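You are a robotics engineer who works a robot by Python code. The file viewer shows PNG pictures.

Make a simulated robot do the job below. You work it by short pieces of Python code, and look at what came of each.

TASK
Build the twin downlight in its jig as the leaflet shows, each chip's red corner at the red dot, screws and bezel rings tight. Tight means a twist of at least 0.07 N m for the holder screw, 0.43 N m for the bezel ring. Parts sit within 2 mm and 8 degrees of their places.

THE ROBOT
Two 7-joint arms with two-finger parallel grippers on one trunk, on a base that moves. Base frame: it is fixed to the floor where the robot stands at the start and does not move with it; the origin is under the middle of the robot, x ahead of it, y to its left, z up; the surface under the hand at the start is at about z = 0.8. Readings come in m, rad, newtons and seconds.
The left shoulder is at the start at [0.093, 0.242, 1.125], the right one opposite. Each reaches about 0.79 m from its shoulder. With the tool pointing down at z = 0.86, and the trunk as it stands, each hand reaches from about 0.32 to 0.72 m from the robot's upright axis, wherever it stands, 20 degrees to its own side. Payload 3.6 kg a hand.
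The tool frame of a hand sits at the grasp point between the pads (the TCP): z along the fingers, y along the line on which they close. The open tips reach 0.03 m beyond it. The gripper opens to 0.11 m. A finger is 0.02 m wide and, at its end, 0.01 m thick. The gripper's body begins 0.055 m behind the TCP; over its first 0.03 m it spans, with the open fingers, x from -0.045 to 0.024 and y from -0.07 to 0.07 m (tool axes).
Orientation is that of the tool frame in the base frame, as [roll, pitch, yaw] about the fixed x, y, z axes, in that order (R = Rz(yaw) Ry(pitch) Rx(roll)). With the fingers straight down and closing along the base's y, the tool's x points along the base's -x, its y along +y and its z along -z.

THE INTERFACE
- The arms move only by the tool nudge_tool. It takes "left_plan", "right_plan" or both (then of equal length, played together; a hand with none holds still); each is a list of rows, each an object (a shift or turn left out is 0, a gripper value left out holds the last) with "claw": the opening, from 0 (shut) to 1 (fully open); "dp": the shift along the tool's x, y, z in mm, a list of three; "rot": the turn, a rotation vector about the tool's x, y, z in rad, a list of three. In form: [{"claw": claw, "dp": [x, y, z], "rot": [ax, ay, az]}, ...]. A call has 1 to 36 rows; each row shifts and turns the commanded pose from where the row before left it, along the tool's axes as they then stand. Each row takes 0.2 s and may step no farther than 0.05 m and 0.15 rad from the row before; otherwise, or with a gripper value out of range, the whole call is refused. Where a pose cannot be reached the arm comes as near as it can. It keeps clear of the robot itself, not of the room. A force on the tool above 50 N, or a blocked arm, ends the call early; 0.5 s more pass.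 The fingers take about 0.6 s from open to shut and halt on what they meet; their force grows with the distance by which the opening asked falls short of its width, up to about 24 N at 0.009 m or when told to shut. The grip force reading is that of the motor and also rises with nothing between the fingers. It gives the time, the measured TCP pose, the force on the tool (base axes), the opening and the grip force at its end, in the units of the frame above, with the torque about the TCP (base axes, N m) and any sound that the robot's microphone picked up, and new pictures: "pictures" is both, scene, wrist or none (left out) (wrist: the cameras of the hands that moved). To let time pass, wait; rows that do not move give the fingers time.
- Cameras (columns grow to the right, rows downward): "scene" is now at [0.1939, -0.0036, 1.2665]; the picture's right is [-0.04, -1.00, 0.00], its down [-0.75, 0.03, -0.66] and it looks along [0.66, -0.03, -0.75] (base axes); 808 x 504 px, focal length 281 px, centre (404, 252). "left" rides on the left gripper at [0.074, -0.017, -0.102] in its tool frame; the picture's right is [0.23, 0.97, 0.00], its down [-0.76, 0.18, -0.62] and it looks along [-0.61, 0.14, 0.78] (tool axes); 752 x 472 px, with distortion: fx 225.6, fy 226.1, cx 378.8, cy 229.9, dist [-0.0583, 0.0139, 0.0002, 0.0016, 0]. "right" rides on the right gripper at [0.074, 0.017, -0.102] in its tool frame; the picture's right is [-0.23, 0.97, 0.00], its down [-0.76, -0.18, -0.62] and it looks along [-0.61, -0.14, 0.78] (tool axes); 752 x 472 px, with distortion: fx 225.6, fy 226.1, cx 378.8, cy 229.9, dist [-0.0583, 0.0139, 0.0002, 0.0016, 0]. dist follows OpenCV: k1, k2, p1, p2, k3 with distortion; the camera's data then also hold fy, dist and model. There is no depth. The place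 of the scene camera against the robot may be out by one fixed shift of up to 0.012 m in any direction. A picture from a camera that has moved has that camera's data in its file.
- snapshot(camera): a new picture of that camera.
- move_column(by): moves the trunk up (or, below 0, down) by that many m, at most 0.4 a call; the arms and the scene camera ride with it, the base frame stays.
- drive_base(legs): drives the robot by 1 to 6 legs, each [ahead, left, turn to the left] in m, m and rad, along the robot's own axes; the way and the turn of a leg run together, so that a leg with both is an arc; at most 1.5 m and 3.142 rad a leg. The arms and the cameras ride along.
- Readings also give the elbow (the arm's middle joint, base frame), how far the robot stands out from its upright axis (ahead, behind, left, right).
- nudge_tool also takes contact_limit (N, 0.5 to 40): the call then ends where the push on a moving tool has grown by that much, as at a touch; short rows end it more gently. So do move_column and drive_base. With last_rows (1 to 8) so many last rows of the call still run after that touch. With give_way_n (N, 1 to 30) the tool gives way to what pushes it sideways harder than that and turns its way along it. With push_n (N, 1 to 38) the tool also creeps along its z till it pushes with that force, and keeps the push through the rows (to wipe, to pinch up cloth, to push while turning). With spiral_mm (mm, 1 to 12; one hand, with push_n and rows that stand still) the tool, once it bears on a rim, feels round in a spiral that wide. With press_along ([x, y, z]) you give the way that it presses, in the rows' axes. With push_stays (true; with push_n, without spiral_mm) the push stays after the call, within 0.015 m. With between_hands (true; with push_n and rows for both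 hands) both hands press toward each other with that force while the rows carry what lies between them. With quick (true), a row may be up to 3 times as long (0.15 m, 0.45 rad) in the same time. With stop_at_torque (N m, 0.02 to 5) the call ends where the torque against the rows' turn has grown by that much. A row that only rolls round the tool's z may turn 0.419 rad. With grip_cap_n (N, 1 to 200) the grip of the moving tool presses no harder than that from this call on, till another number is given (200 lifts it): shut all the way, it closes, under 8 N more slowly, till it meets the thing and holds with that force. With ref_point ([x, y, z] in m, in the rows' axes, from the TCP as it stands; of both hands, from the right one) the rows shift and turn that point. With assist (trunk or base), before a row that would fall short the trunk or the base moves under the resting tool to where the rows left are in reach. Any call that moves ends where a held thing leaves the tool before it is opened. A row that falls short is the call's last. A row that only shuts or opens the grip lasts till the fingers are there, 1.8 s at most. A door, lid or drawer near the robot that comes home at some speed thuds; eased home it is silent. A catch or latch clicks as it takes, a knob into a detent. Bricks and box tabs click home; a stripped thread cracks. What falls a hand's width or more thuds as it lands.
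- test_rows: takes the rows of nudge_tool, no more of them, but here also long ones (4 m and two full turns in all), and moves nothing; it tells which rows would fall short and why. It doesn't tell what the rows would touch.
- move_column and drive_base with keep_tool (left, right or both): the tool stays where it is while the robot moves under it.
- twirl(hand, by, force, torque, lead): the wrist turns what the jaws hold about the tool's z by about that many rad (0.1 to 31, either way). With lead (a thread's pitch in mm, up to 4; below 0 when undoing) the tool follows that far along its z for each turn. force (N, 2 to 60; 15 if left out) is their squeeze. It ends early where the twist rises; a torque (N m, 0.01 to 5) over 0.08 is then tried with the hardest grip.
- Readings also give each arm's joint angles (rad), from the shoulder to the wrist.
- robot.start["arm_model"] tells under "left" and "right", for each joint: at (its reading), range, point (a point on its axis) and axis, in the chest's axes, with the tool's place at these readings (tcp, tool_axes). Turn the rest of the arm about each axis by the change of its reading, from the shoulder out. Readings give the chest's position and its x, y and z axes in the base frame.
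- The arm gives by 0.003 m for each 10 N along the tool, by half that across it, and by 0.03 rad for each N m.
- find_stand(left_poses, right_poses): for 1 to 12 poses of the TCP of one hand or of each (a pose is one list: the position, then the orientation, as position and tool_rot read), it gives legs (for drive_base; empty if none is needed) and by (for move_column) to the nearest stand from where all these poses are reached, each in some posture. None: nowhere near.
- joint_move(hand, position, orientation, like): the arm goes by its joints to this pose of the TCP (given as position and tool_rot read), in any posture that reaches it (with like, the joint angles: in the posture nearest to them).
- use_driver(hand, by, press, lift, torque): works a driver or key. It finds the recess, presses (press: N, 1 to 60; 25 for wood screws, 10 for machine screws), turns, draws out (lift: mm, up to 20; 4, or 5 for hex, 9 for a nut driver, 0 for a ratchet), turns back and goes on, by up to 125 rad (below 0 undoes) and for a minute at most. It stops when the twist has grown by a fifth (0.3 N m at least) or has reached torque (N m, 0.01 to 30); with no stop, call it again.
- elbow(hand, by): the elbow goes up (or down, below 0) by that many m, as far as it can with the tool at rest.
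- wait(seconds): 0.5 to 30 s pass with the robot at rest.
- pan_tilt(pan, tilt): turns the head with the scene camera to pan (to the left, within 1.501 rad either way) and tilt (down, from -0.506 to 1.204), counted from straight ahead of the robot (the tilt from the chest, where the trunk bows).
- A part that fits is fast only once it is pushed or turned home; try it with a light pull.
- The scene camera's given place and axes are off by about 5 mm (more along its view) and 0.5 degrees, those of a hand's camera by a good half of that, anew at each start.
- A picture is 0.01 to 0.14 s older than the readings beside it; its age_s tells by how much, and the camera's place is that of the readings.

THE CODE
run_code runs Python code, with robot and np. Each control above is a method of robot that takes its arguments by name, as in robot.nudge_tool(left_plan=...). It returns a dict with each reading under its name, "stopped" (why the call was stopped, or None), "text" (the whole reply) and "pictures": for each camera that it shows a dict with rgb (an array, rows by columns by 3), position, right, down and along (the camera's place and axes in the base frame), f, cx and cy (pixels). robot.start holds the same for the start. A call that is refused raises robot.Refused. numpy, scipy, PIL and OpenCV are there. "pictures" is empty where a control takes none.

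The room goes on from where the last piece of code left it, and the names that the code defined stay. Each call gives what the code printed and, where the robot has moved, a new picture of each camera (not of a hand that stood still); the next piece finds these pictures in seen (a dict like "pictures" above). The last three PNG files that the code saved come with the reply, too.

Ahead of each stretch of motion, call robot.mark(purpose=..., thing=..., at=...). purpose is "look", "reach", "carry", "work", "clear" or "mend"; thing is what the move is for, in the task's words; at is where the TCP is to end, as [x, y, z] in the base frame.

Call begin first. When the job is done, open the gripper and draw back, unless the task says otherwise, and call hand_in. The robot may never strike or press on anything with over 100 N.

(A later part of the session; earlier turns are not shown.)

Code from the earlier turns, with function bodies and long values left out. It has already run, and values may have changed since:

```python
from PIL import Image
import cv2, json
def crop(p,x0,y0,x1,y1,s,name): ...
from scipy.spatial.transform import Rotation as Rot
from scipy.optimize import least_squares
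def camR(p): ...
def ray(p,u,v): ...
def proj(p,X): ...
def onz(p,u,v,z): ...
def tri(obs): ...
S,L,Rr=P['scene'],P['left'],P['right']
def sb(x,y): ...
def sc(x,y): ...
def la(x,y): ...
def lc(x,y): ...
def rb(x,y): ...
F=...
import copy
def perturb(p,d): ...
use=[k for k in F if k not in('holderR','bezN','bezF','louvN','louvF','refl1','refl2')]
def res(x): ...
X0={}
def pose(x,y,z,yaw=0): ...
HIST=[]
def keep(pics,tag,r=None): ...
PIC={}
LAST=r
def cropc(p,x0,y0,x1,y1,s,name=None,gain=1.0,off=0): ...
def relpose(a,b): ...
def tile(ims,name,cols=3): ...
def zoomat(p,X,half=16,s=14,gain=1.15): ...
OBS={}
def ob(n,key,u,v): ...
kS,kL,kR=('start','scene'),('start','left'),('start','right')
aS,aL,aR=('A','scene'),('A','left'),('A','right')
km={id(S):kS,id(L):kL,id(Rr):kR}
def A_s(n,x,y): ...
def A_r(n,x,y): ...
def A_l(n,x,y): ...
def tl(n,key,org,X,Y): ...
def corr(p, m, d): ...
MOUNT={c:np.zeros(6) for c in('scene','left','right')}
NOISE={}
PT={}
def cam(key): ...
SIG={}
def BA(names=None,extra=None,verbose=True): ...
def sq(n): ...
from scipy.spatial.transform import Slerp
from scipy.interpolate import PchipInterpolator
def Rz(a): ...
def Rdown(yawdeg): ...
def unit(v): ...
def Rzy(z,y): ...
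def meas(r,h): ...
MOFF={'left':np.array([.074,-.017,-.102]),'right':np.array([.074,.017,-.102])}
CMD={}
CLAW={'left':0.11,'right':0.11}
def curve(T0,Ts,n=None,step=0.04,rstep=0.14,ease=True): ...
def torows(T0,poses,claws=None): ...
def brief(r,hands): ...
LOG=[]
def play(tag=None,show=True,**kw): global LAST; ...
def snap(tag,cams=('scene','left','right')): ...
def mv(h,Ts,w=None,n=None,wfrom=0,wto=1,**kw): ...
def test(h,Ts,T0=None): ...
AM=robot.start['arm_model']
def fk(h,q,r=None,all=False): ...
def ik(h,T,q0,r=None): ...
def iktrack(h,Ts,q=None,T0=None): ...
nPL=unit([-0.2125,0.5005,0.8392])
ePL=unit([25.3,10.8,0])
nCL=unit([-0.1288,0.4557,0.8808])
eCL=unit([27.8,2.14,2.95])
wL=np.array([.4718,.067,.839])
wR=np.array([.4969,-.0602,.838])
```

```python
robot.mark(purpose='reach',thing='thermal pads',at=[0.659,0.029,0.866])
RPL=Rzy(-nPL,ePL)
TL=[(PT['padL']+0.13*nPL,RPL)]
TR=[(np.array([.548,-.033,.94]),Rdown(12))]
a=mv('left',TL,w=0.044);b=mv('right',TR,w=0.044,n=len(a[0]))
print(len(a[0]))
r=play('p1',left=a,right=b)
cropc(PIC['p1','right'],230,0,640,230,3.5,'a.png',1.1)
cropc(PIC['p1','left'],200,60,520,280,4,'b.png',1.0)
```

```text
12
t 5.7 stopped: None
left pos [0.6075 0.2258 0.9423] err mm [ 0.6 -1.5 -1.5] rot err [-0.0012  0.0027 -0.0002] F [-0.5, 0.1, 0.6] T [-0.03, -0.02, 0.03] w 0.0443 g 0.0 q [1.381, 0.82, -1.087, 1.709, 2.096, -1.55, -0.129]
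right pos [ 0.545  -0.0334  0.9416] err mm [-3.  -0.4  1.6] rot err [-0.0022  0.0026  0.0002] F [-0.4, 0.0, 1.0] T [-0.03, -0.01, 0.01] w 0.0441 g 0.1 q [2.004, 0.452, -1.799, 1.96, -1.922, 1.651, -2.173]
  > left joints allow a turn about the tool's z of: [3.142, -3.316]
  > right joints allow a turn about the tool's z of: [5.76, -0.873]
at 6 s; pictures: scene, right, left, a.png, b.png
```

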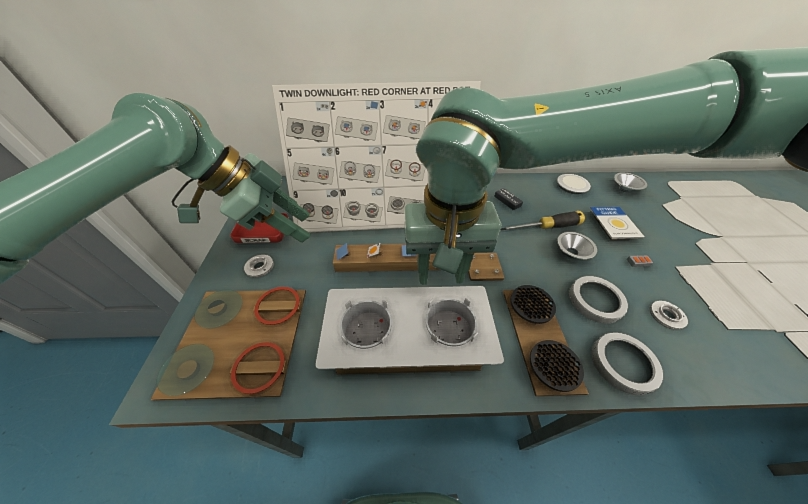

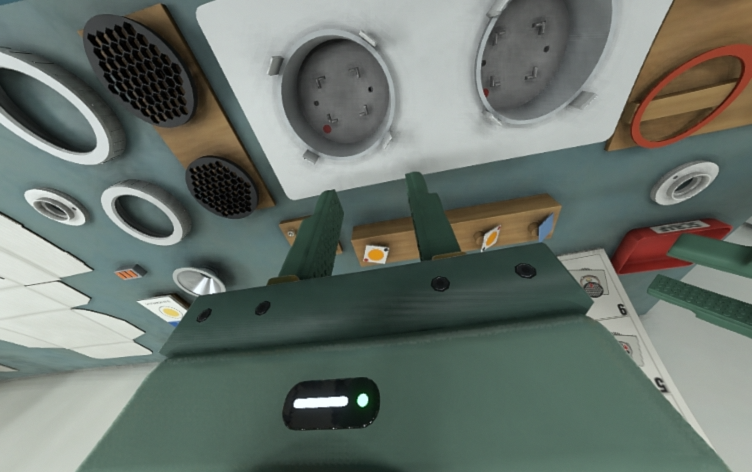

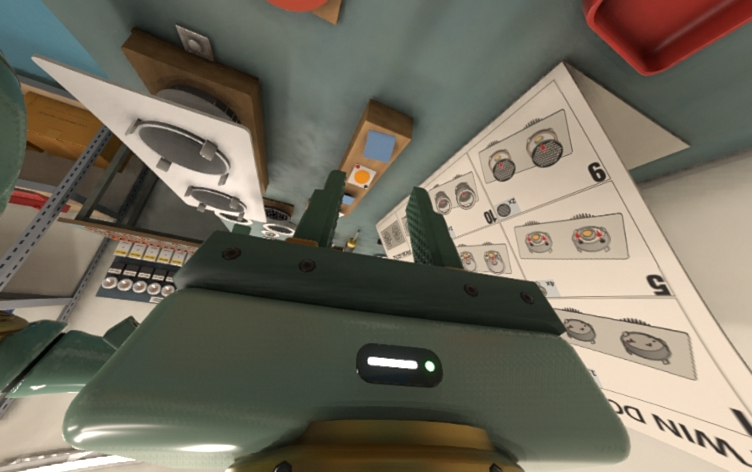

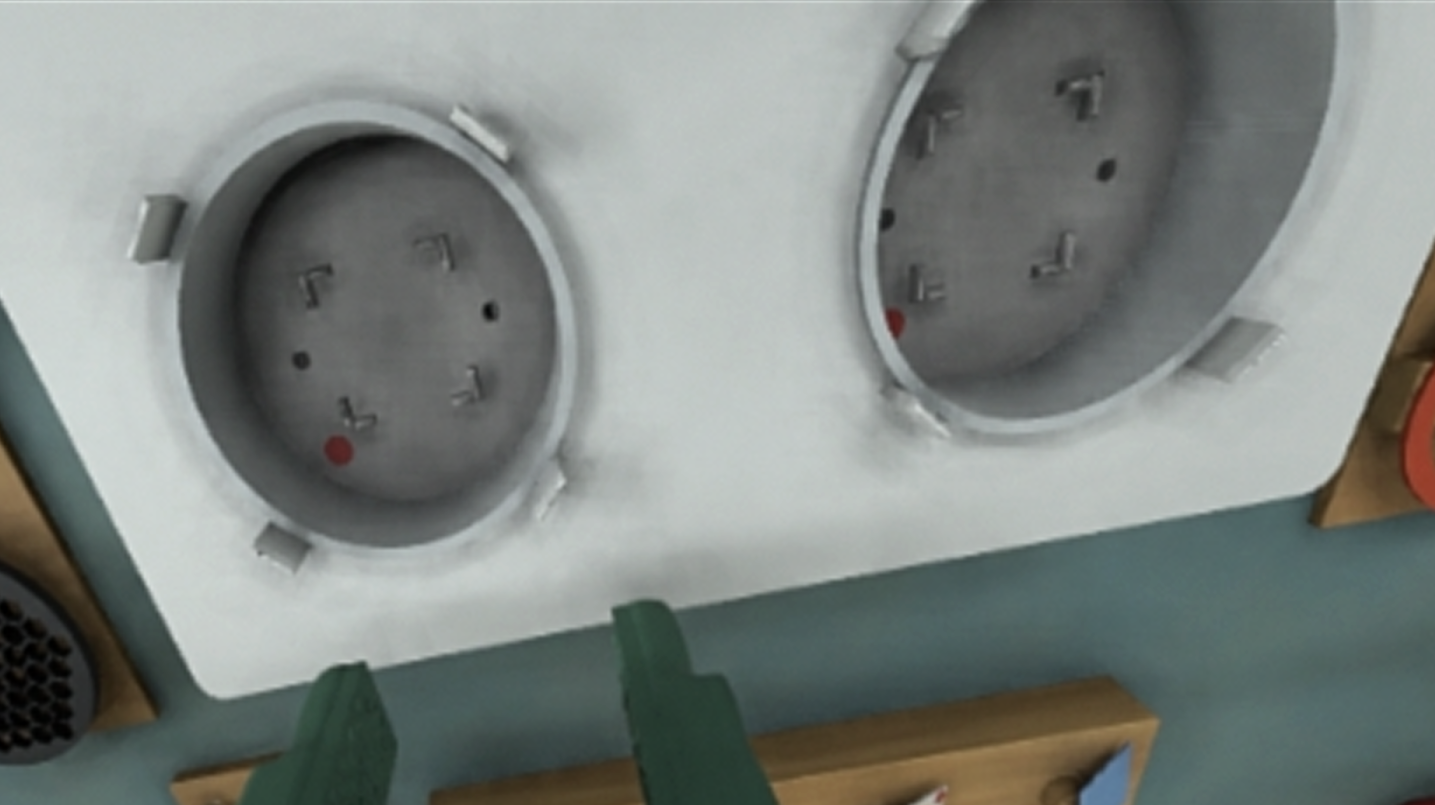

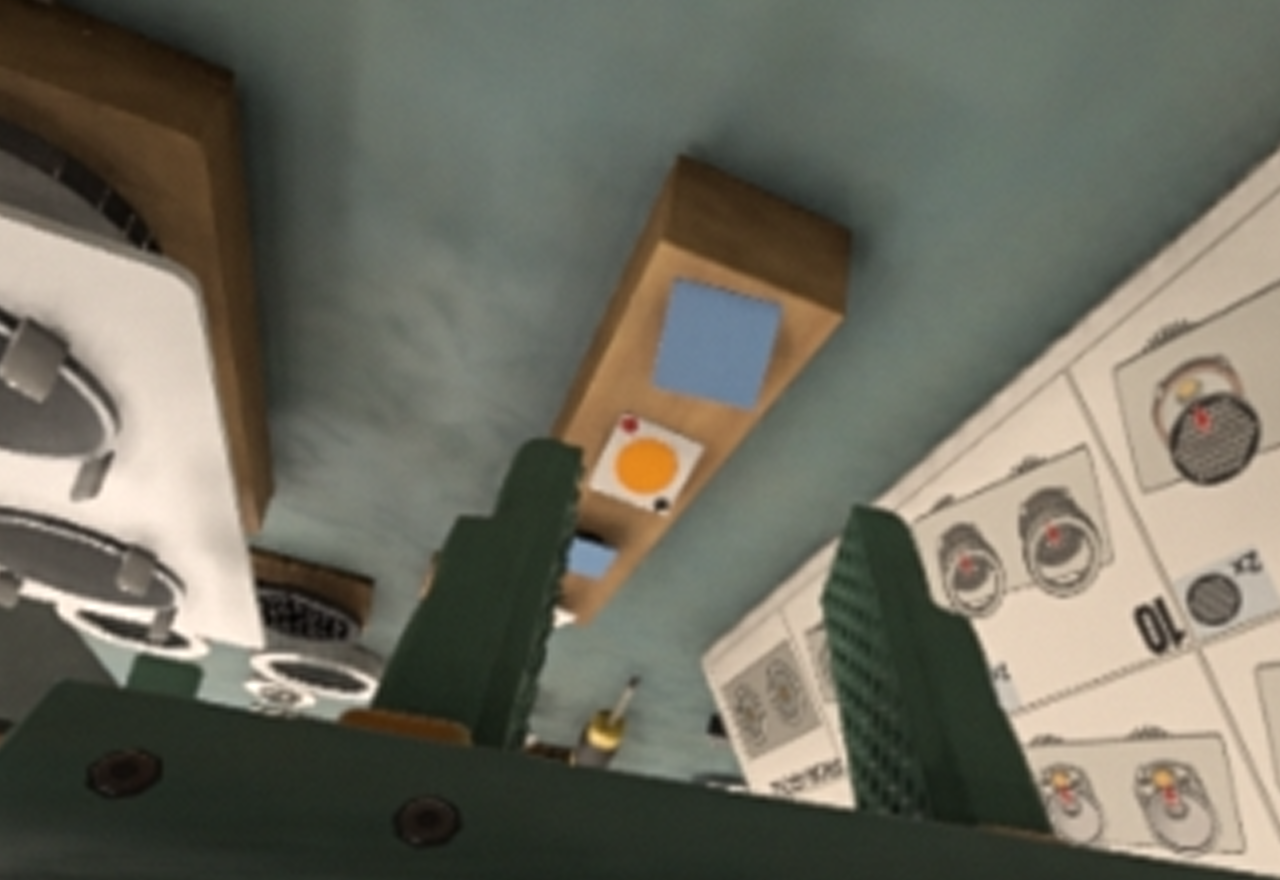

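```python
pR,pL,pS=('p1','right'),('p1','left'),('p1','scene')
def o_(n,key,org,s,x,y): ob(n,key,org[0]+x/s,org[1]+y/s)
for n,x,y in[('reddotR',339,450),('hRR',301,360),('hRL',490,311),('hLL',1106,170),('hLR',886,217)]: o_(n,pR,(230,0),3.5,x,y)
for n,x,y in[('padLa',674,279),('padLb',782,302),('padLc',756,409),('padLd',651,385),('chipLa',622,410),('chipLb',706,443),('chipLc',669,519),('chipLd',589,484),('chipL',646,465),('drvtip',637,677)]: o_(n,pL,(200,60),4,x,y)
# block corners
o_('blkNL',pL,(200,60),4,664,238);o_('blkFL',pL,(200,60),4,846,316);o_('blkNL',pR,(230,0),3.5,1160,718)
A_s('blkNL',157,231);A_s('blkFL',178,102);A_l('blkNL',1326,936);A_l('blkFL',1308,1082);A_r('blkNL',1130,850)
A_s('blkNR',1027,213);A_s('blkFR',1003,89);A_l('blkNR',484,766);A_l('blkFR',532,926);A_r('blkNR',373,1002);A_r('blkFR',409,1134)
o_('blkNLb',pL,(200,60),4,681,155);o_('blkNLb',pR,(230,0),3.5,1110,677);A_s('blkNLb',172,292)
BA()
for n in PT: print(n,PT[n],np.round(max(np.abs(proj(cam(k),PT[n])[0]-[u,v]).max() for k,u,v in OBS[n]),1))
for n in('padL','chipL','padR','chipR'): sq(n)
def ortho(c,O,ex,ey,hx,hy,s,gain=1.,off=0,grid=None):
    """view on plane O + x*ex + y*ey ; picture up = ex, picture left = ey ; s px per mm"""
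    W,H=int(2*hy*s),int(2*hx*s);jj,ii=np.meshgrid(np.arange(W),np.arange(H))
    X=np.array(O)+((hx-ii/s)[...,None]*np.array(ex)+(hy-jj/s)[...,None]*np.array(ey))*1e-3
    uv=proj(c,X.reshape(-1,3)).reshape(H,W,2).astype(np.float32)
    o=cv2.remap(c['rgb'],uv[...,0],uv[...,1],cv2.INTER_CUBIC)
    o=np.clip((o.astype(float)-off)*gain,0,255).astype(np.uint8)
    if grid:
        o2=o.copy()
        for g in np.arange(-(hy//grid)*grid,hy,grid): cv2.line(o2,(int(round((hy-g)*s)),0),(int(round((hy-g)*s)),H),(0,255,255) if g==0 else (255,255,0),1)
        for g in np.arange(-(hx//grid)*grid,hx,grid): cv2.line(o2,(0,int(round((hx-g)*s))),(W,int(round((hx-g)*s))),(0,255,255) if g==0 else (255,255,0),1)
        o=cv2.addWeighted(o,.7,o2,.3,0)
    return o
wL=(PT['hLL']+PT['hLR'])/2;wR=(PT['hRL']+PT['hRR'])/2;EY=unit((wL-wR)*[1,1,0]);EX=np.cross(EY,[0,0,1.]);print(wL,wR,np.linalg.norm(wL-wR),np.degrees(np.arctan2(EX[1],EX[0])))
tile([ortho(cam(pR),w,EX,EY,35,35,10,1.8,30,10) for w in(wL,wR)],'a.png',2)
cropc(np.ascontiguousarray(PIC[pL]['rgb'][::-1,::-1]),40,70,380,400,4,'b.png',1.2)
```

```text
rms 0.5342882611538923 {'scene': array([ 0.0021,  0.0096, -0.003 ,  0.0023,  0.0052, -0.0061]), 'left': array([-0.0002,  0.0025, -0.0013,  0.0022, -0.0021,  0.0029]), 'right': array([ 0.0013, -0.0011,  0.0027, -0.0012,  0.0054,  0.0013])}
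reddotL [0.4958 0.0521 0.8421] 0.4
reddotR [ 0.5206 -0.0738  0.8416] 0.3
plate FL [0.5209 0.145  0.8722] 0.2
plate NL [0.3966 0.1204 0.8713] 0.6
plate NR [ 0.4468 -0.1342  0.8696] 0.2
plate FR [ 0.5724 -0.11    0.8709] 0.7
chipL [0.6478 0.1017 0.8381] 0.1
chipR [ 0.6693 -0.0363  0.8411] 0.1
padL [0.6331 0.1627 0.8383] 0.2
padR [0.657  0.0307 0.8404] 0.4
holderL [0.5906 0.3326 0.8109] 0.4
scr1 [ 0.6876 -0.1021  0.8136] 0.6
scr2 [ 0.6948 -0.141   0.8141] 0.3
scr3 [ 0.6489 -0.1101  0.8129] 0.4
scr4 [ 0.6561 -0.1487  0.8136] 0.2
drvtip [ 0.7879 -0.1631  0.8066] 0.5
glassN [0.3782 0.3332 0.8171] 0.2
glassF [0.4841 0.3534 0.8183] 0.2
hLL [0.4676 0.0897 0.8429] 0.1
hLR [0.4759 0.0466 0.8429] 0.2
hRL [ 0.4922 -0.0362  0.8422] 0.1
hRR [ 0.5008 -0.0797  0.8415] 0.2
padLa [0.6159 0.1683 0.8307] 0.4
padLb [0.6407 0.1794 0.8305] 0.3
padLc [0.6509 0.158  0.8458] 0.6
padLd [0.625  0.1474 0.8461] 0.6
chipLa [0.6317 0.1127 0.8309] 0.6
chipLb [0.6605 0.1156 0.8312] 0.7
chipLc [0.6641 0.0907 0.846 ] 0.3
chipLd [0.6354 0.0884 0.8445] 0.4
padRa [0.6403 0.0414 0.8397] 0.6
padRb [0.6682 0.0473 0.8413] 0.2
padRc [0.6742 0.0195 0.8414] 0.1
padRd [0.6473 0.0138 0.8384] 0.3
chipRa [ 0.658  -0.0194  0.8403] 0.2
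chipRb [ 0.6861 -0.0249  0.8415] 0.3
chipRc [ 0.6816 -0.0534  0.8413] 0.1
chipRd [ 0.654  -0.0479  0.8381] 0.5
blkNL [0.608  0.1765 0.8294] 1.0
blkFL [0.6562 0.1855 0.8296] 0.2
blkNR [ 0.6554 -0.067   0.8302] 0.4
blkFR [ 0.7053 -0.0576  0.8282] 0.3
blkNLb [0.6084 0.1762 0.8021] 0.6
padL [0.6331 0.1633 0.8383] e1 [25.3399 10.8123 -0.2777] 0.02755168171177487 e2 [ -9.6739  21.1673 -15.3951] 0.02790428168417013 n [-0.2089  0.511   0.8338] 33.506289269663384
chipL [0.6479 0.1018 0.8381] e1 [28.7283  2.5985  0.876 ] 0.028858901312220728 e2 [ -3.6336  24.5807 -14.1774] 0.028607928156039884 n [-0.0709  0.4905  0.8686] 29.707778152548368
padR [0.6575 0.0305 0.8402] e1 [27.3513  5.7919  2.3104] 0.028053124122964408 e2 [-6.5319 27.7307  0.6222] 0.028496389383951513 n [-0.0757 -0.0402  0.9963] 4.913830125485095
chipR [ 0.6699 -0.0364  0.8403] e1 [27.8339 -5.51    2.2618] 0.028464031132302444 e2 [ 4.2201 28.539   1.1969] 0.028874097402887083 n [-0.0867 -0.0289  0.9958] 5.241820589768088
[0.4717 0.0682 0.8429] [ 0.4965 -0.0579  0.8418] 0.1284854394671959 11.111193741971048
at 6 s; pictures: a.png, b.png
```

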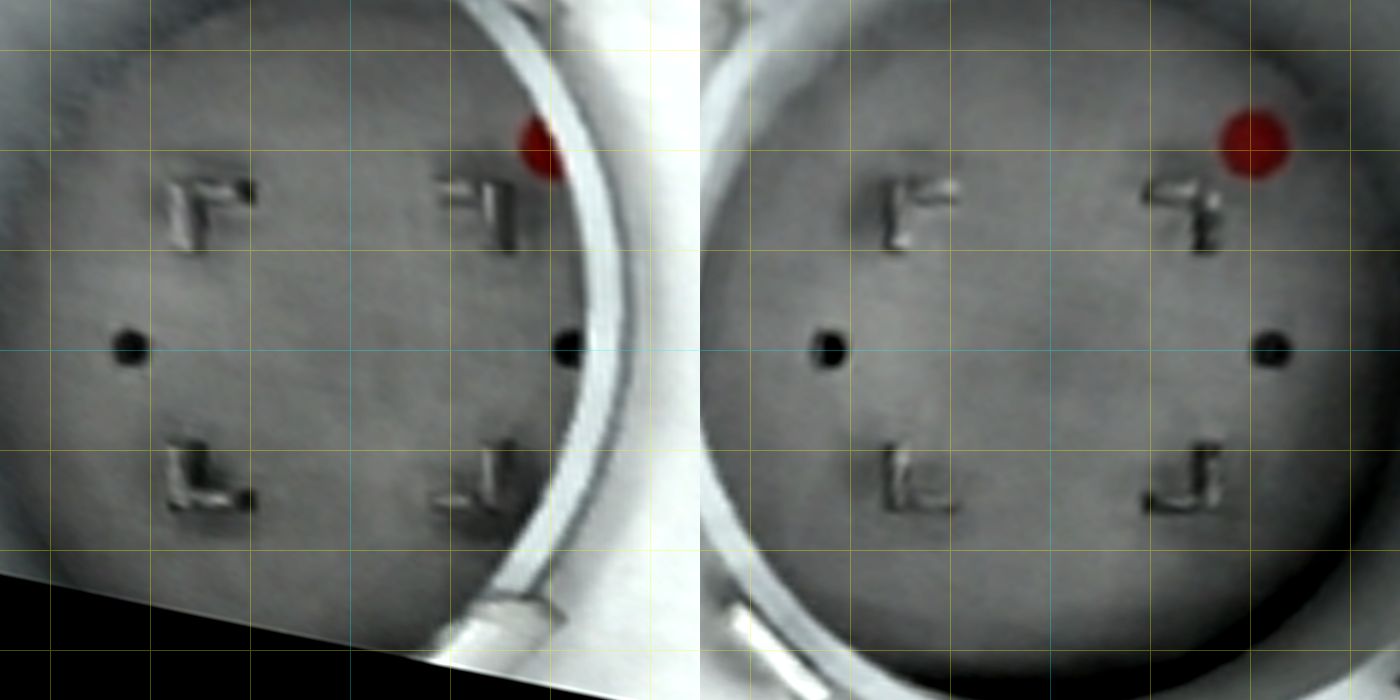

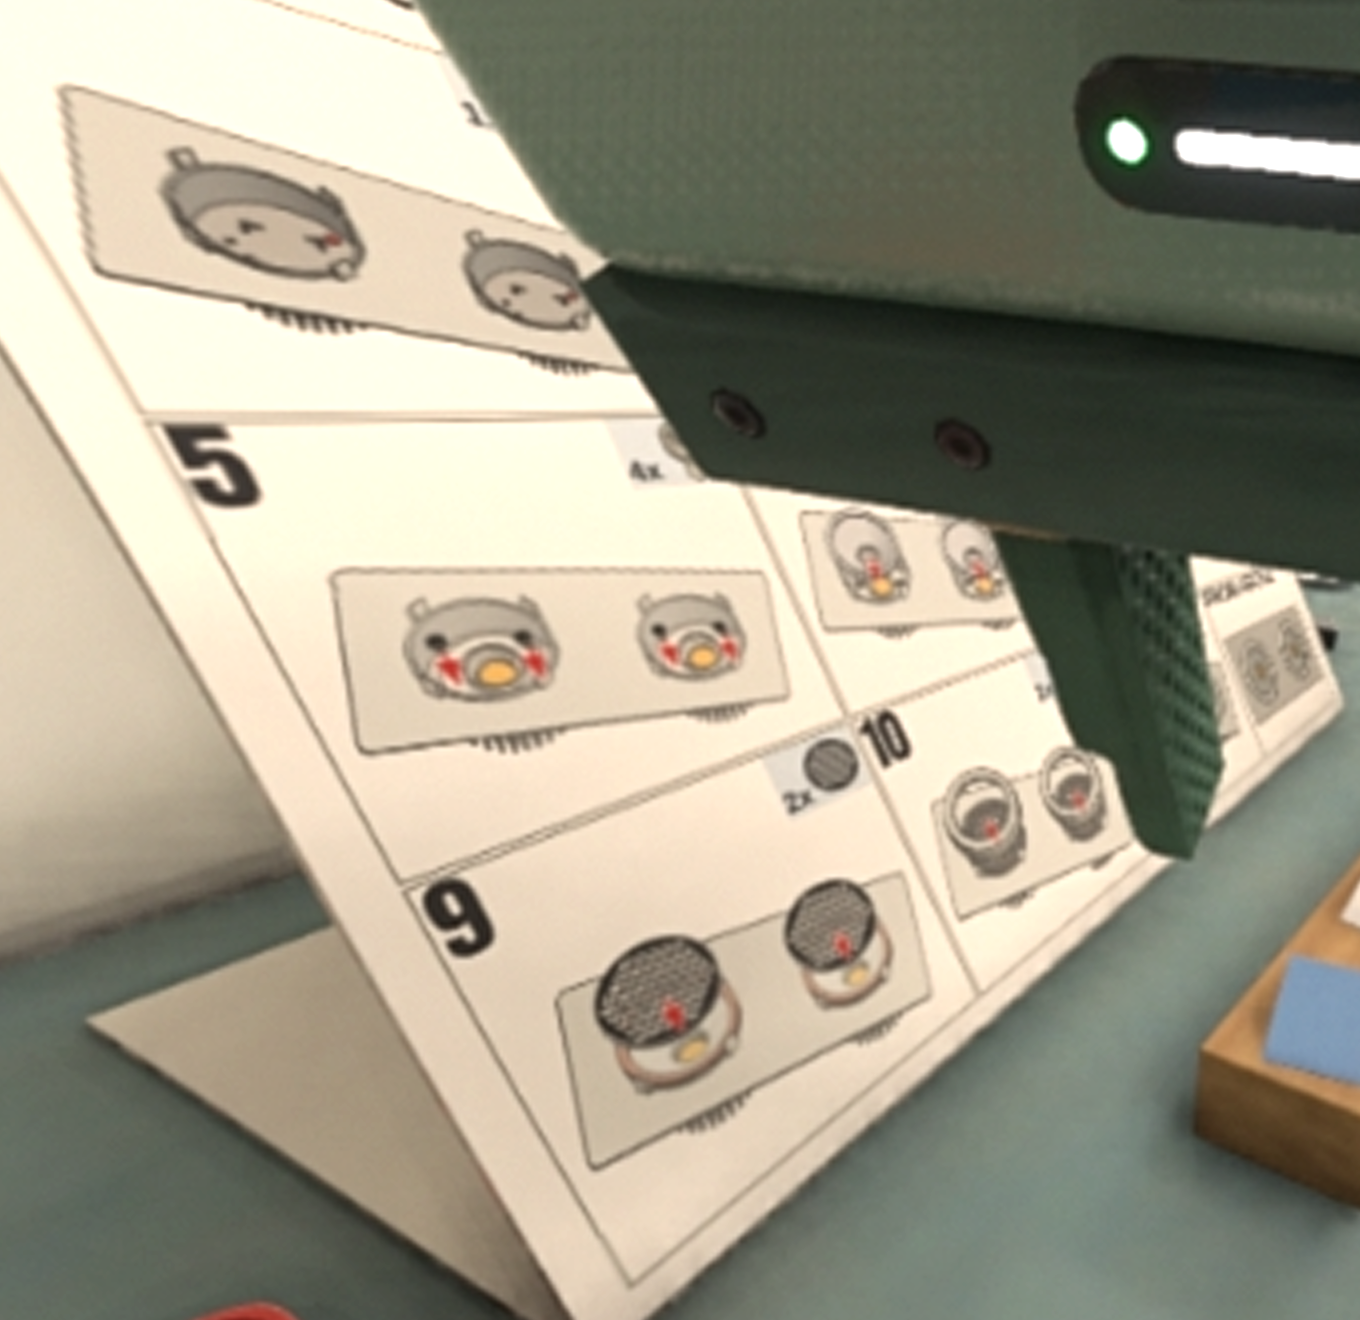

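```python
def toolcam(key,m=None):
    """camera in the tool frame"""
    h=key[1];p=dict(PIC[key]);Rc=NOMR[h];p['position']=MOFF[h].copy();p['right'],p['down'],p['along']=Rc
    return corr(p,MOUNT[h] if m is None else m,np.zeros(6))
NOMR={}
for h in('left','right'):
    Rs=[camR(q)@Rot.from_euler('xyz',q['rpy']).as_matrix() for q in HIST if q['cam']==h]
    NOMR[h]=Rot.from_matrix(np.array(Rs)).mean().as_matrix();print(h,NOMR[h],[Rot.from_euler('xyz',q['rpy']).as_matrix().T@(q['position']-q['tcp']) for q in HIST if q['cam']==h])
def fingerlines(w):
    Ls=[]
    for sg in(1,-1):
        y0,y1=sg*w/2,sg*(w/2+.01)
        c=[[.01,y0,.03],[-.01,y0,.03],[-.01,y1,.03],[.01,y1,.03]]
        for i in range(4): Ls.append((c[i],c[(i+1)%4]));Ls.append((c[i],c[i][:2]+[0.0]))
    return Ls
def drawcrop(c,x0,y0,x1,y1,s,lines=(),pts=(),gain=1.,off=0,col=(255,255,0)):
    o=cropc(c,x0,y0,x1,y1,s,gain=gain,off=off).copy()
    for l in lines:
        l=np.array(l,float)
        if len(l)==2: l=np.linspace(l[0],l[1],8)
        uv=(proj(c,l)-[x0,y0])*s;cv2.polylines(o,[np.round(uv*16).astype(np.int32)],False,col,1,cv2.LINE_AA,4)
    for q in pts:
        uv=(proj(c,q)[0]-[x0,y0])*s;cv2.drawMarker(o,tuple(int(round(x)) for x in uv),(255,0,255),cv2.MARKER_CROSS,9,1)
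    return o
for h,nm in(('right','a.png'),('left','b.png')):
    ims=[]
    for t in('A','p1'):
        c=toolcam((t,h),np.zeros(6));w=PIC[t,h]['w']
        for sg in(-1,1):
            u,v=np.round(proj(c,[0,sg*(w/2+.005),.02])[0]).astype(int);print(h,t,sg,u-28,v-24)
            ims.append(drawcrop(c,u-28,v-24,u+28,v+26,12,fingerlines(w),gain=1.7))
    tile(ims,nm,2)
```

```text
left [[ 0.2282  0.9736 -0.0009]
 [-0.7618  0.178  -0.6229]
 [-0.6063  0.1428  0.7823]] [array([ 0.0754, -0.0171, -0.1032]), array([ 0.0748, -0.0177, -0.1027]), array([ 0.074 , -0.0178, -0.1034])]
right [[-0.2271  0.9739  0.0016]
 [-0.7621 -0.1767 -0.6229]
 [-0.6063 -0.1427  0.7823]] [array([ 0.0738,  0.0176, -0.1014]), array([ 0.0718,  0.0181, -0.103 ]), array([ 0.0719,  0.0181, -0.1036])]
right A -1 265 197
right A 1 449 161
right p1 -1 311 188
right p1 1 394 171
left A -1 253 161
left A 1 437 197
left p1 -1 307 171
left p1 1 391 188
at 6 s; pictures: a.png, b.png
```

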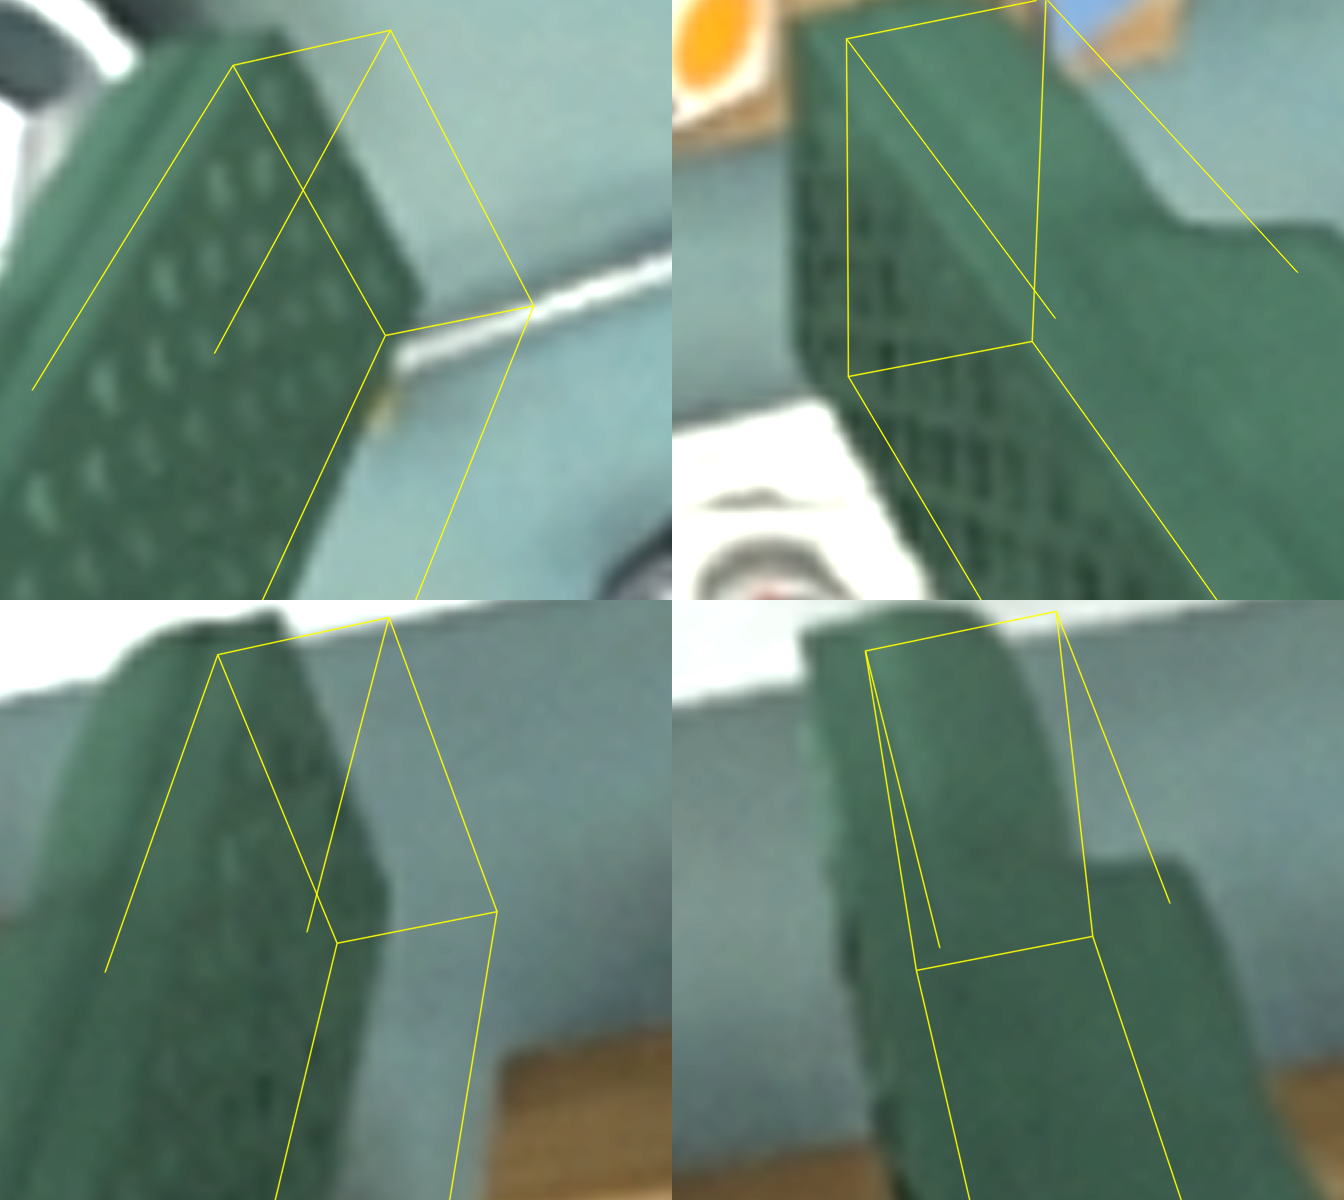

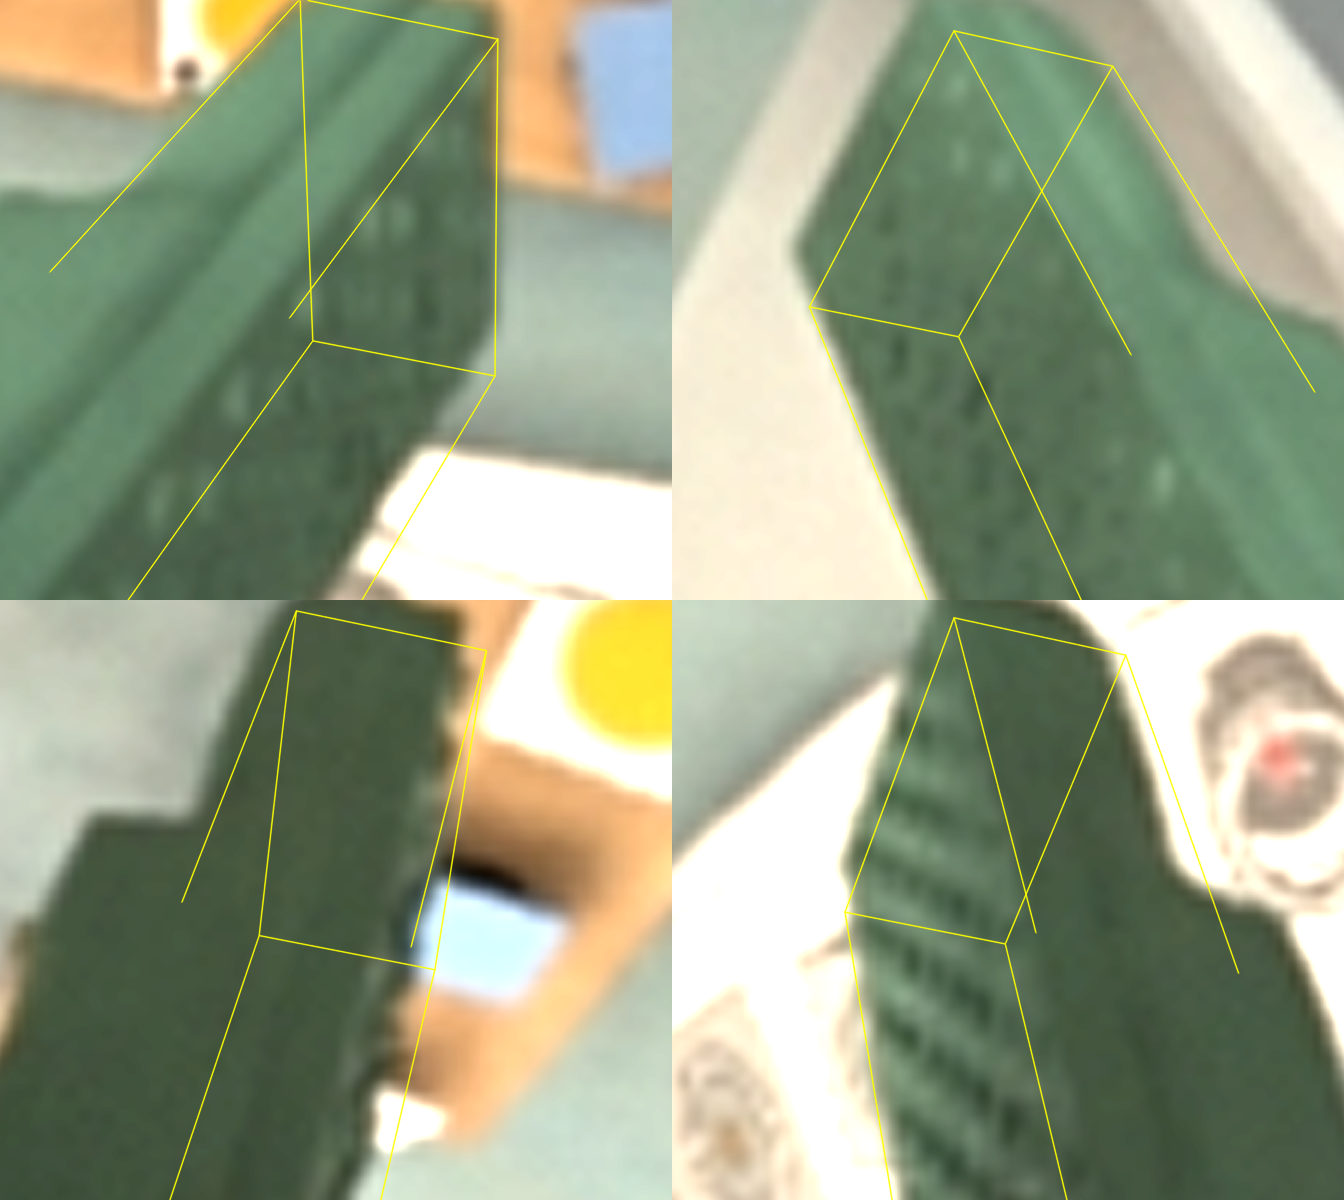

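```python
for h,nm in(('right','a.png'),('left','b.png')):
    ims=[]
    for t in('start','A','p1'):
        c=toolcam((t,h),np.zeros(6));w=PIC[t,h]['w']
        for sg in(-1,1):
            u,v=np.round(proj(c,[0,sg*(w/2),.03])[0]).astype(int);print(h,t,sg,u-24,v-24)
            ims.append(cropc(c,u-24,v-24,u+16,v+16,12,gain=1.4))
    tile([ims[i] for i in(0,2,4,1,3,5)],nm,3)
```

```text
right start -1 280 187
right start 1 440 155
right A -1 280 187
right A 1 440 155
right p1 -1 324 178
right p1 1 388 165
left start -1 270 155
left start 1 430 187
left A -1 270 155
left A 1 430 187
left p1 -1 321 165
left p1 1 386 178
at 6 s; pictures: a.png, b.png
```

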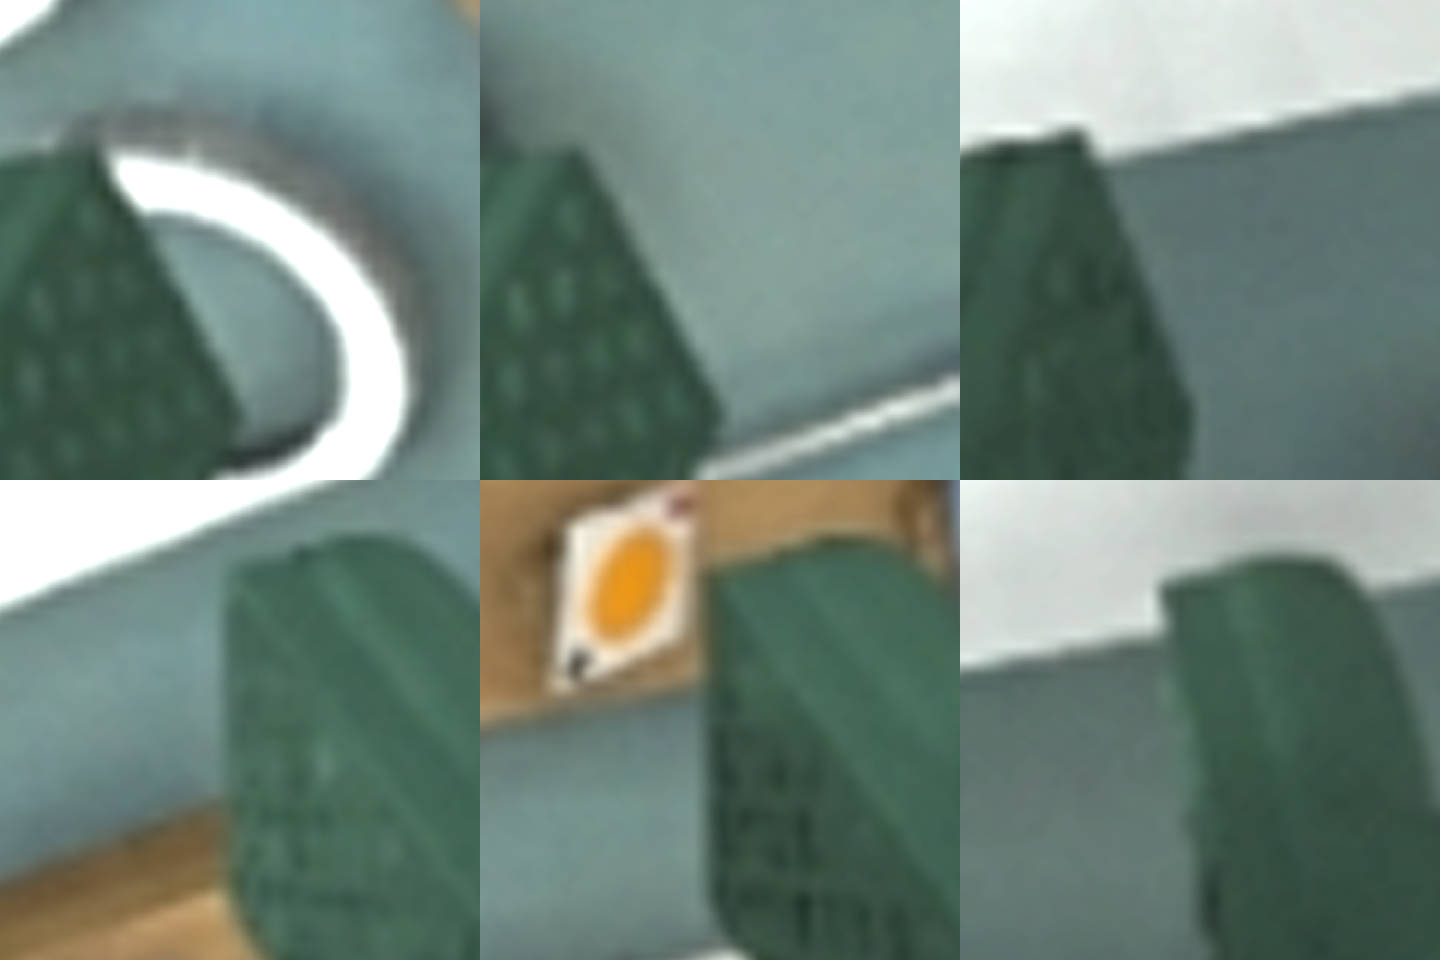

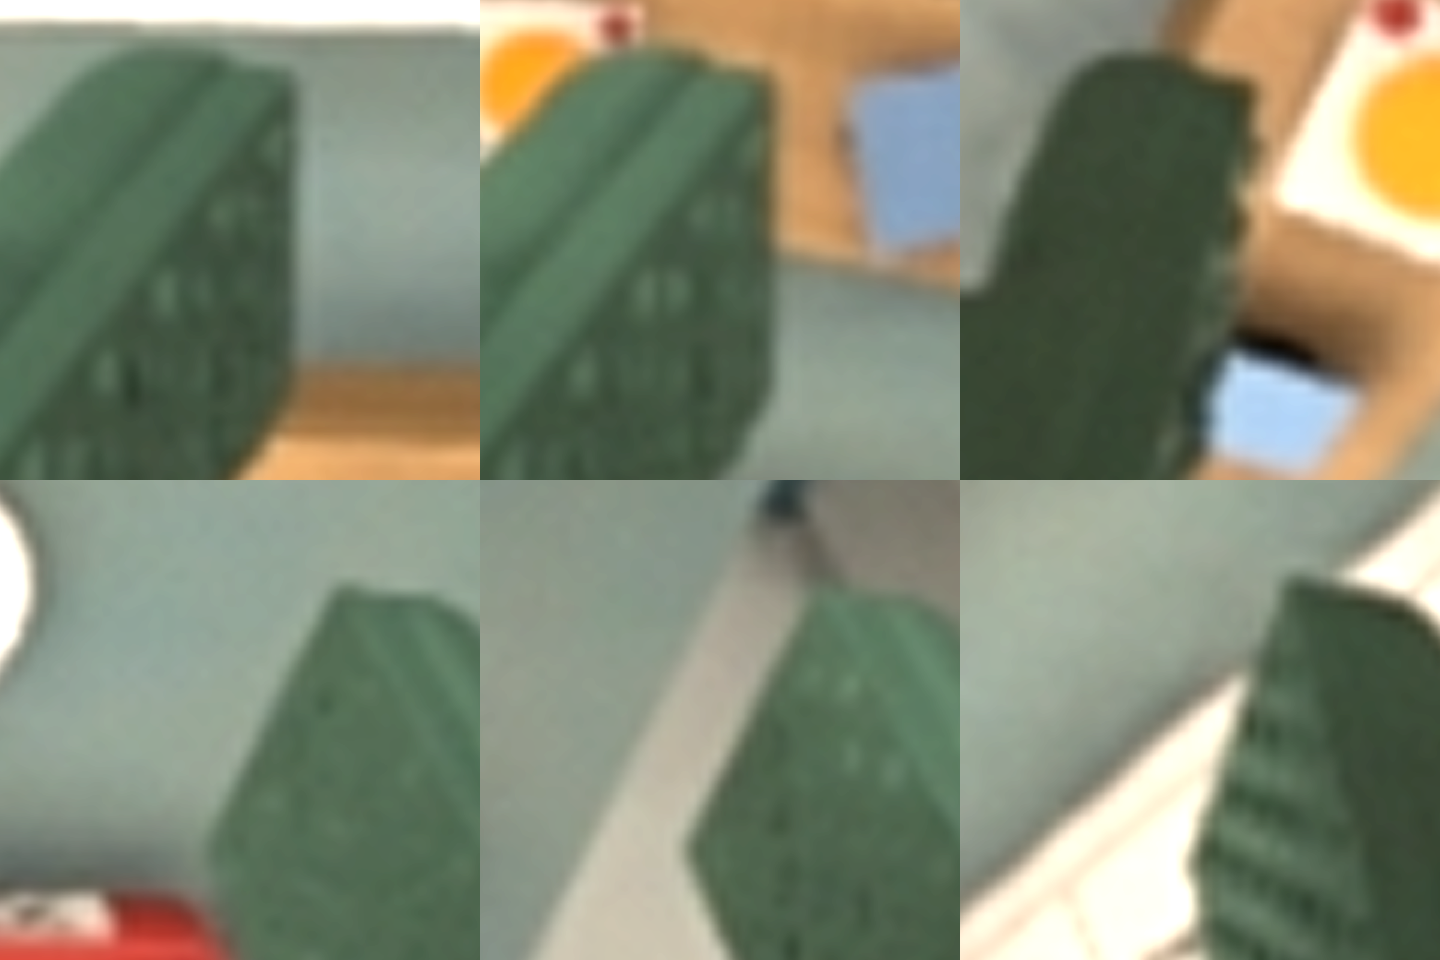

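```python
FT=[('right',.1102,-1,1,280,187,101,147),('right',.1102,-1,-1,280,187,246,414),('right',.1102,1,1,440,155,225,88),('right',.1102,1,-1,440,155,227,425),
('right',.0441,-1,1,324,178,124,128),('right',.0441,-1,-1,324,178,236,412),('right',.0441,1,1,388,165,198,102),
('left',.1103,-1,1,270,155,297,72),('left',.1103,-1,-1,270,155,296,392),('left',.1103,1,1,430,187,338,102),('left',.1103,1,-1,430,187,204,372),
('left',.0443,-1,1,321,165,299,84),('left',.0443,1,1,386,178,325,92),('left',.0443,1,-1,386,178,226,388)]
def tipres(M,X=None,hw=0.01,dw=0.,tz=0.03):
    r=[]
    for h,w,sg,sx,u0,v0,x,y in FT:
        c=toolcam(('A',h),M[h]);r+=list((proj(c,[sx*hw,sg*(w/2+dw),tz])[0]-[u0+x/12,v0+y/12])/0.3)
    return np.array(r)
def f(x): return np.r_[tipres({'left':x[:6],'right':x[6:12]},hw=.01+x[12],dw=x[13]),x[:12]/np.r_[[.003]*3,[.005]*3,[.003]*3,[.005]*3]]
s=least_squares(f,np.zeros(14),x_scale=.003);print(s.x[:6],s.x[6:12],s.x[12:],np.round(s.fun*.3,2))
HW=.01+s.x[12];DW=s.x[13]
def fuse(key):
    q=PIC[key]
    if key[1]=='scene' or q.get('fused'): return
    h=key[1];Rt=Rot.from_euler('xyz',q['rpy']).as_matrix()
    q['raw']=(q['position'].copy(),camR(q).copy())
    Rc=Rot.from_matrix(np.array([camR(q),NOMR[h]@Rt.T])).mean().as_matrix()
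    q['position']=(q['position']+q['tcp']+Rt@MOFF[h])/2;q['right'],q['down'],q['along']=Rc;q['fused']=True
for k in list(PIC): fuse(k)
def extra(M,X):
    r=list(tipres(M,hw=HW,dw=DW))
    zs=[X[n][2] for n in('hLL','hLR','hRL','hRR','reddotL','reddotR')]
    r+=list((np.array(zs)-np.mean(zs))/0.0002)
    return np.array(r)
s=BA(extra=extra)
print({k:np.round(v*1e3,1) for k,v in NOISE.items()})
for n in PT: print(n,PT[n],np.round(max(np.abs(proj(cam(k),PT[n])[0]-[u,v]).max() for k,u,v in OBS[n]),1))
for n in('padL','chipL','padR','chipR'): sq(n)
print(np.round(tipres(MOUNT,hw=HW,dw=DW)*.3,2))
```

```text
[ 0.0011  0.0037 -0.0044  0.0016 -0.0027  0.0011] [ 0.0043  0.0002  0.0024 -0.0019  0.003   0.0002] [-0.0003  0.0008] [-0.17 -0.4   0.11  0.02 -0.17 -0.    0.14 -0.11  0.06 -0.07  0.23  0.51 -0.13  0.07 -0.07  0.12 -0.18  0.21 -0.06  0.39 -0.09 -0.03  0.06 -0.3   0.27  0.39
  0.07 -0.79  0.11  0.37 -0.44  0.1  -0.16  0.07  0.43  0.02  0.24 -0.12  0.18  0.01]
rms 0.5793137832282886 {'scene': array([ 0.0009,  0.0081, -0.0039,  0.0021,  0.0042, -0.0075]), 'left': array([ 0.0006,  0.0037, -0.0043,  0.0017,  0.0002,  0.002 ]), 'right': array([ 0.0038,  0.0002,  0.0023, -0.0023,  0.0061,  0.0005])}
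{('A', 'left'): array([ 0.1, -0.1, -0.1,  0.1, -0. , -0.7]), ('A', 'right'): array([-0.1,  0.3,  0.3,  0.7, -0.2,  0.2]), ('A', 'scene'): array([-0.2,  0.2, -0.1,  0.2,  0.1,  0.2]), ('start', 'left'): array([ 0.5,  0.5, -0.5,  0.4, -0.1,  0.8]), ('start', 'right'): array([-0.3, -0.3,  0.1, -0.3,  0.2, -0. ]), ('start', 'scene'): array([ 0.1, -0.2,  0.1, -0.4, -0.1, -0.1]), ('p1', 'left'): array([-0.2, -0.1,  0.3, -0. ,  0.1, -0.2]), ('p1', 'right'): array([ 0.1, -0.3, -0.2, -0.4,  0. ,  0.1])}
reddotL [0.4961 0.0537 0.8437] 0.4
reddotR [ 0.5209 -0.072   0.8436] 0.2
plate FL [0.5212 0.1466 0.8737] 0.2
plate NL [0.3968 0.1218 0.873 ] 0.7
plate NR [ 0.4473 -0.1325  0.8715] 0.2
plate FR [ 0.5728 -0.1081  0.8727] 0.8
chipL [0.6484 0.1036 0.8392] 0.1
chipR [ 0.6697 -0.0344  0.8426] 0.1
padL [0.6336 0.1646 0.8395] 0.2
padR [0.6574 0.0325 0.8419] 0.4
holderL [0.5913 0.3352 0.8114] 0.4
scr1 [ 0.6881 -0.1002  0.8151] 0.6
scr2 [ 0.6954 -0.1391  0.8156] 0.2
scr3 [ 0.6494 -0.1082  0.8144] 0.4
scr4 [ 0.6567 -0.1468  0.8151] 0.3
drvtip [ 0.7892 -0.1612  0.8077] 0.4
glassN [0.378  0.335  0.8184] 0.1
glassF [0.4845 0.3559 0.8188] 0.2
hLL [0.4679 0.0912 0.8437] 0.3
hLR [0.4762 0.0481 0.8437] 0.4
hRL [ 0.4927 -0.0346  0.8437] 0.2
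hRR [ 0.5011 -0.0778  0.8436] 0.3
padLa [0.6163 0.1702 0.8318] 0.5
padLb [0.6411 0.1814 0.8315] 0.3
padLc [0.6515 0.1599 0.8469] 0.6
padLd [0.6255 0.1493 0.8473] 0.5
chipLa [0.6323 0.1146 0.8321] 0.6
chipLb [0.6611 0.1175 0.8322] 0.7
chipLc [0.6647 0.0926 0.8471] 0.3
chipLd [0.636  0.0902 0.8456] 0.4
padRa [0.6407 0.0432 0.8411] 0.6
padRb [0.6686 0.0491 0.8427] 0.2
padRc [0.6746 0.0213 0.8429] 0.1
padRd [0.6478 0.0156 0.8399] 0.3
chipRa [ 0.6584 -0.0175  0.8418] 0.2
chipRb [ 0.6865 -0.023   0.8431] 0.3
chipRc [ 0.6821 -0.0516  0.8429] 0.1
chipRd [ 0.6545 -0.0461  0.8396] 0.5
blkNL [0.6083 0.1784 0.8304] 0.9
blkFL [0.6567 0.1876 0.8306] 0.1
blkNR [ 0.6559 -0.0651  0.8318] 0.4
blkFR [ 0.7058 -0.0557  0.8297] 0.3
blkNLb [0.6087 0.1781 0.803 ] 0.5
padL [0.6336 0.1652 0.8394] e1 [25.4012 10.8914 -0.3396] 0.02763980603333602 e2 [ -9.737   21.1962 -15.4395] 0.02797265020641752 n [-0.2082  0.5116  0.8336] 33.52666271977067
chipL [0.6485 0.1037 0.8393] e1 [28.8027  2.6643  0.8281] 0.028937548753773638 e2 [ -3.6726  24.5997 -14.2229] 0.028651755206280168 n [-0.0704  0.4914  0.8681] 29.762856429397626
padR [0.6579 0.0323 0.8416] e1 [27.3861  5.8353  2.2914] 0.028094486861936118 e2 [-6.5334 27.7237  0.5655] 0.0284887476453736 n [-0.0753 -0.0381  0.9964] 4.838053631295277
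chipR [ 0.6704 -0.0346  0.8418] e1 [27.8609 -5.4739  2.2594] 0.028483321507764774 e2 [ 4.2174 28.5322  1.1594] 0.02886550839132507 n [-0.0862 -0.0277  0.9959] 5.195648631142896
[-0.17 -0.44  0.09 -0.01 -0.19  0.07  0.06 -0.09  0.14 -0.09  0.26  0.48 -0.06  0.09 -0.16  0.05 -0.3   0.21 -0.02  0.33 -0.06 -0.08  0.09 -0.35  0.36  0.34
  0.12 -0.82]
at 6 s; pictures: none, as the robot has not moved
```

```python
def offs(h):
    d=[];a=[]
    for k,q in PIC.items():
        if k[1]==h and 'cmd' in q:
            fuse(k);c=cam(k);tc=toolcam(k);Rt=camR(c).T@camR(tc);pt=c['position']-Rt@tc['position']
            d.append(pt-q['cmd'][0]);a.append(Rot.from_matrix(Rt@q['cmd'][1].T).as_rotvec())
    return np.array(d),np.array(a)
print(offs('left'),offs('right'))
nPL=unit([-0.2082,0.5116,0.8336]);ePL=unit([25.4,10.9,0]);RPL=Rzy(-nPL,ePL)
TL=[(np.array([.6336,.1650,.8394])+0.043*nPL,RPL)]
TR=[(np.array([.63,.016,.922]),Rdown(12.5)),(np.array([.6585,.0323,.885]),Rdown(12.5))]
b=mv('right',TR,step=.035);a=mv('left',TL,n=len(b[0]))
r=play('p2',left=a,right=b)
for k in list(PIC): fuse(k)
print(offs('left'),offs('right'))
def sqpts(c,R,a):
    return [np.array(c)+R@np.array([sx*a/2,sy*a/2,0]) for sx,sy in((-1,1),(1,1),(1,-1),(-1,-1),(-1,1))]
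for h,n,nm in(('right','padR','a.png'),('left','padL','b.png')):
    c=cam(('p2',h));C=[PT[n+x] for x in'abcda']
    Image.fromarray(drawcrop(c,300,130,460,250,8,[(C[i],C[i+1]) for i in range(4)],gain=1.2)).save(nm)
```

```text
(array([[-0.0002, -0.0015, -0.0006]]), array([[-0.001 ,  0.0019, -0.0014]])) (array([[-0.0021,  0.0001,  0.0022]]), array([[-0.002 ,  0.0032, -0.0005]]))
t 7.2 stopped: None
left pos [0.6238 0.1844 0.8754] err mm [-0.8 -2.6  0.2] rot err [ 0.0038 -0.001   0.0014] F [-0.4, 0.6, 0.3] T [-0.03, -0.03, 0.0] w 0.0443 g 0.0 q [1.265, 0.691, -1.117, 1.623, 1.915, -1.422, -0.185]
right pos [0.6575 0.0304 0.8876] err mm [-1.  -1.9  2.6] rot err [-0.0061  0.0017 -0.0006] F [0.1, 0.8, 0.7] T [0.01, 0.0, 0.0] w 0.0441 g 0.1 q [1.864, 0.171, -1.869, 1.292, -1.876, 1.587, -2.538]
  > left joints allow a turn about the tool's z of: [2.967, -3.316]
  > right joints allow a turn about the tool's z of: [5.934, -0.349]
(array([[-0.0002, -0.0015, -0.0006],
       [-0.0013, -0.0011,  0.0008]]), array([[-0.001 ,  0.0019, -0.0014],
       [ 0.0023, -0.0017,  0.0019]])) (array([[-0.0021,  0.0001,  0.0022],
       [-0.0011, -0.001 ,  0.0025]]), array([[-0.002 ,  0.0032, -0.0005],
       [-0.0047,  0.0015, -0.0017]]))
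at 7 s; pictures: scene, right, left, a.png, b.png
```

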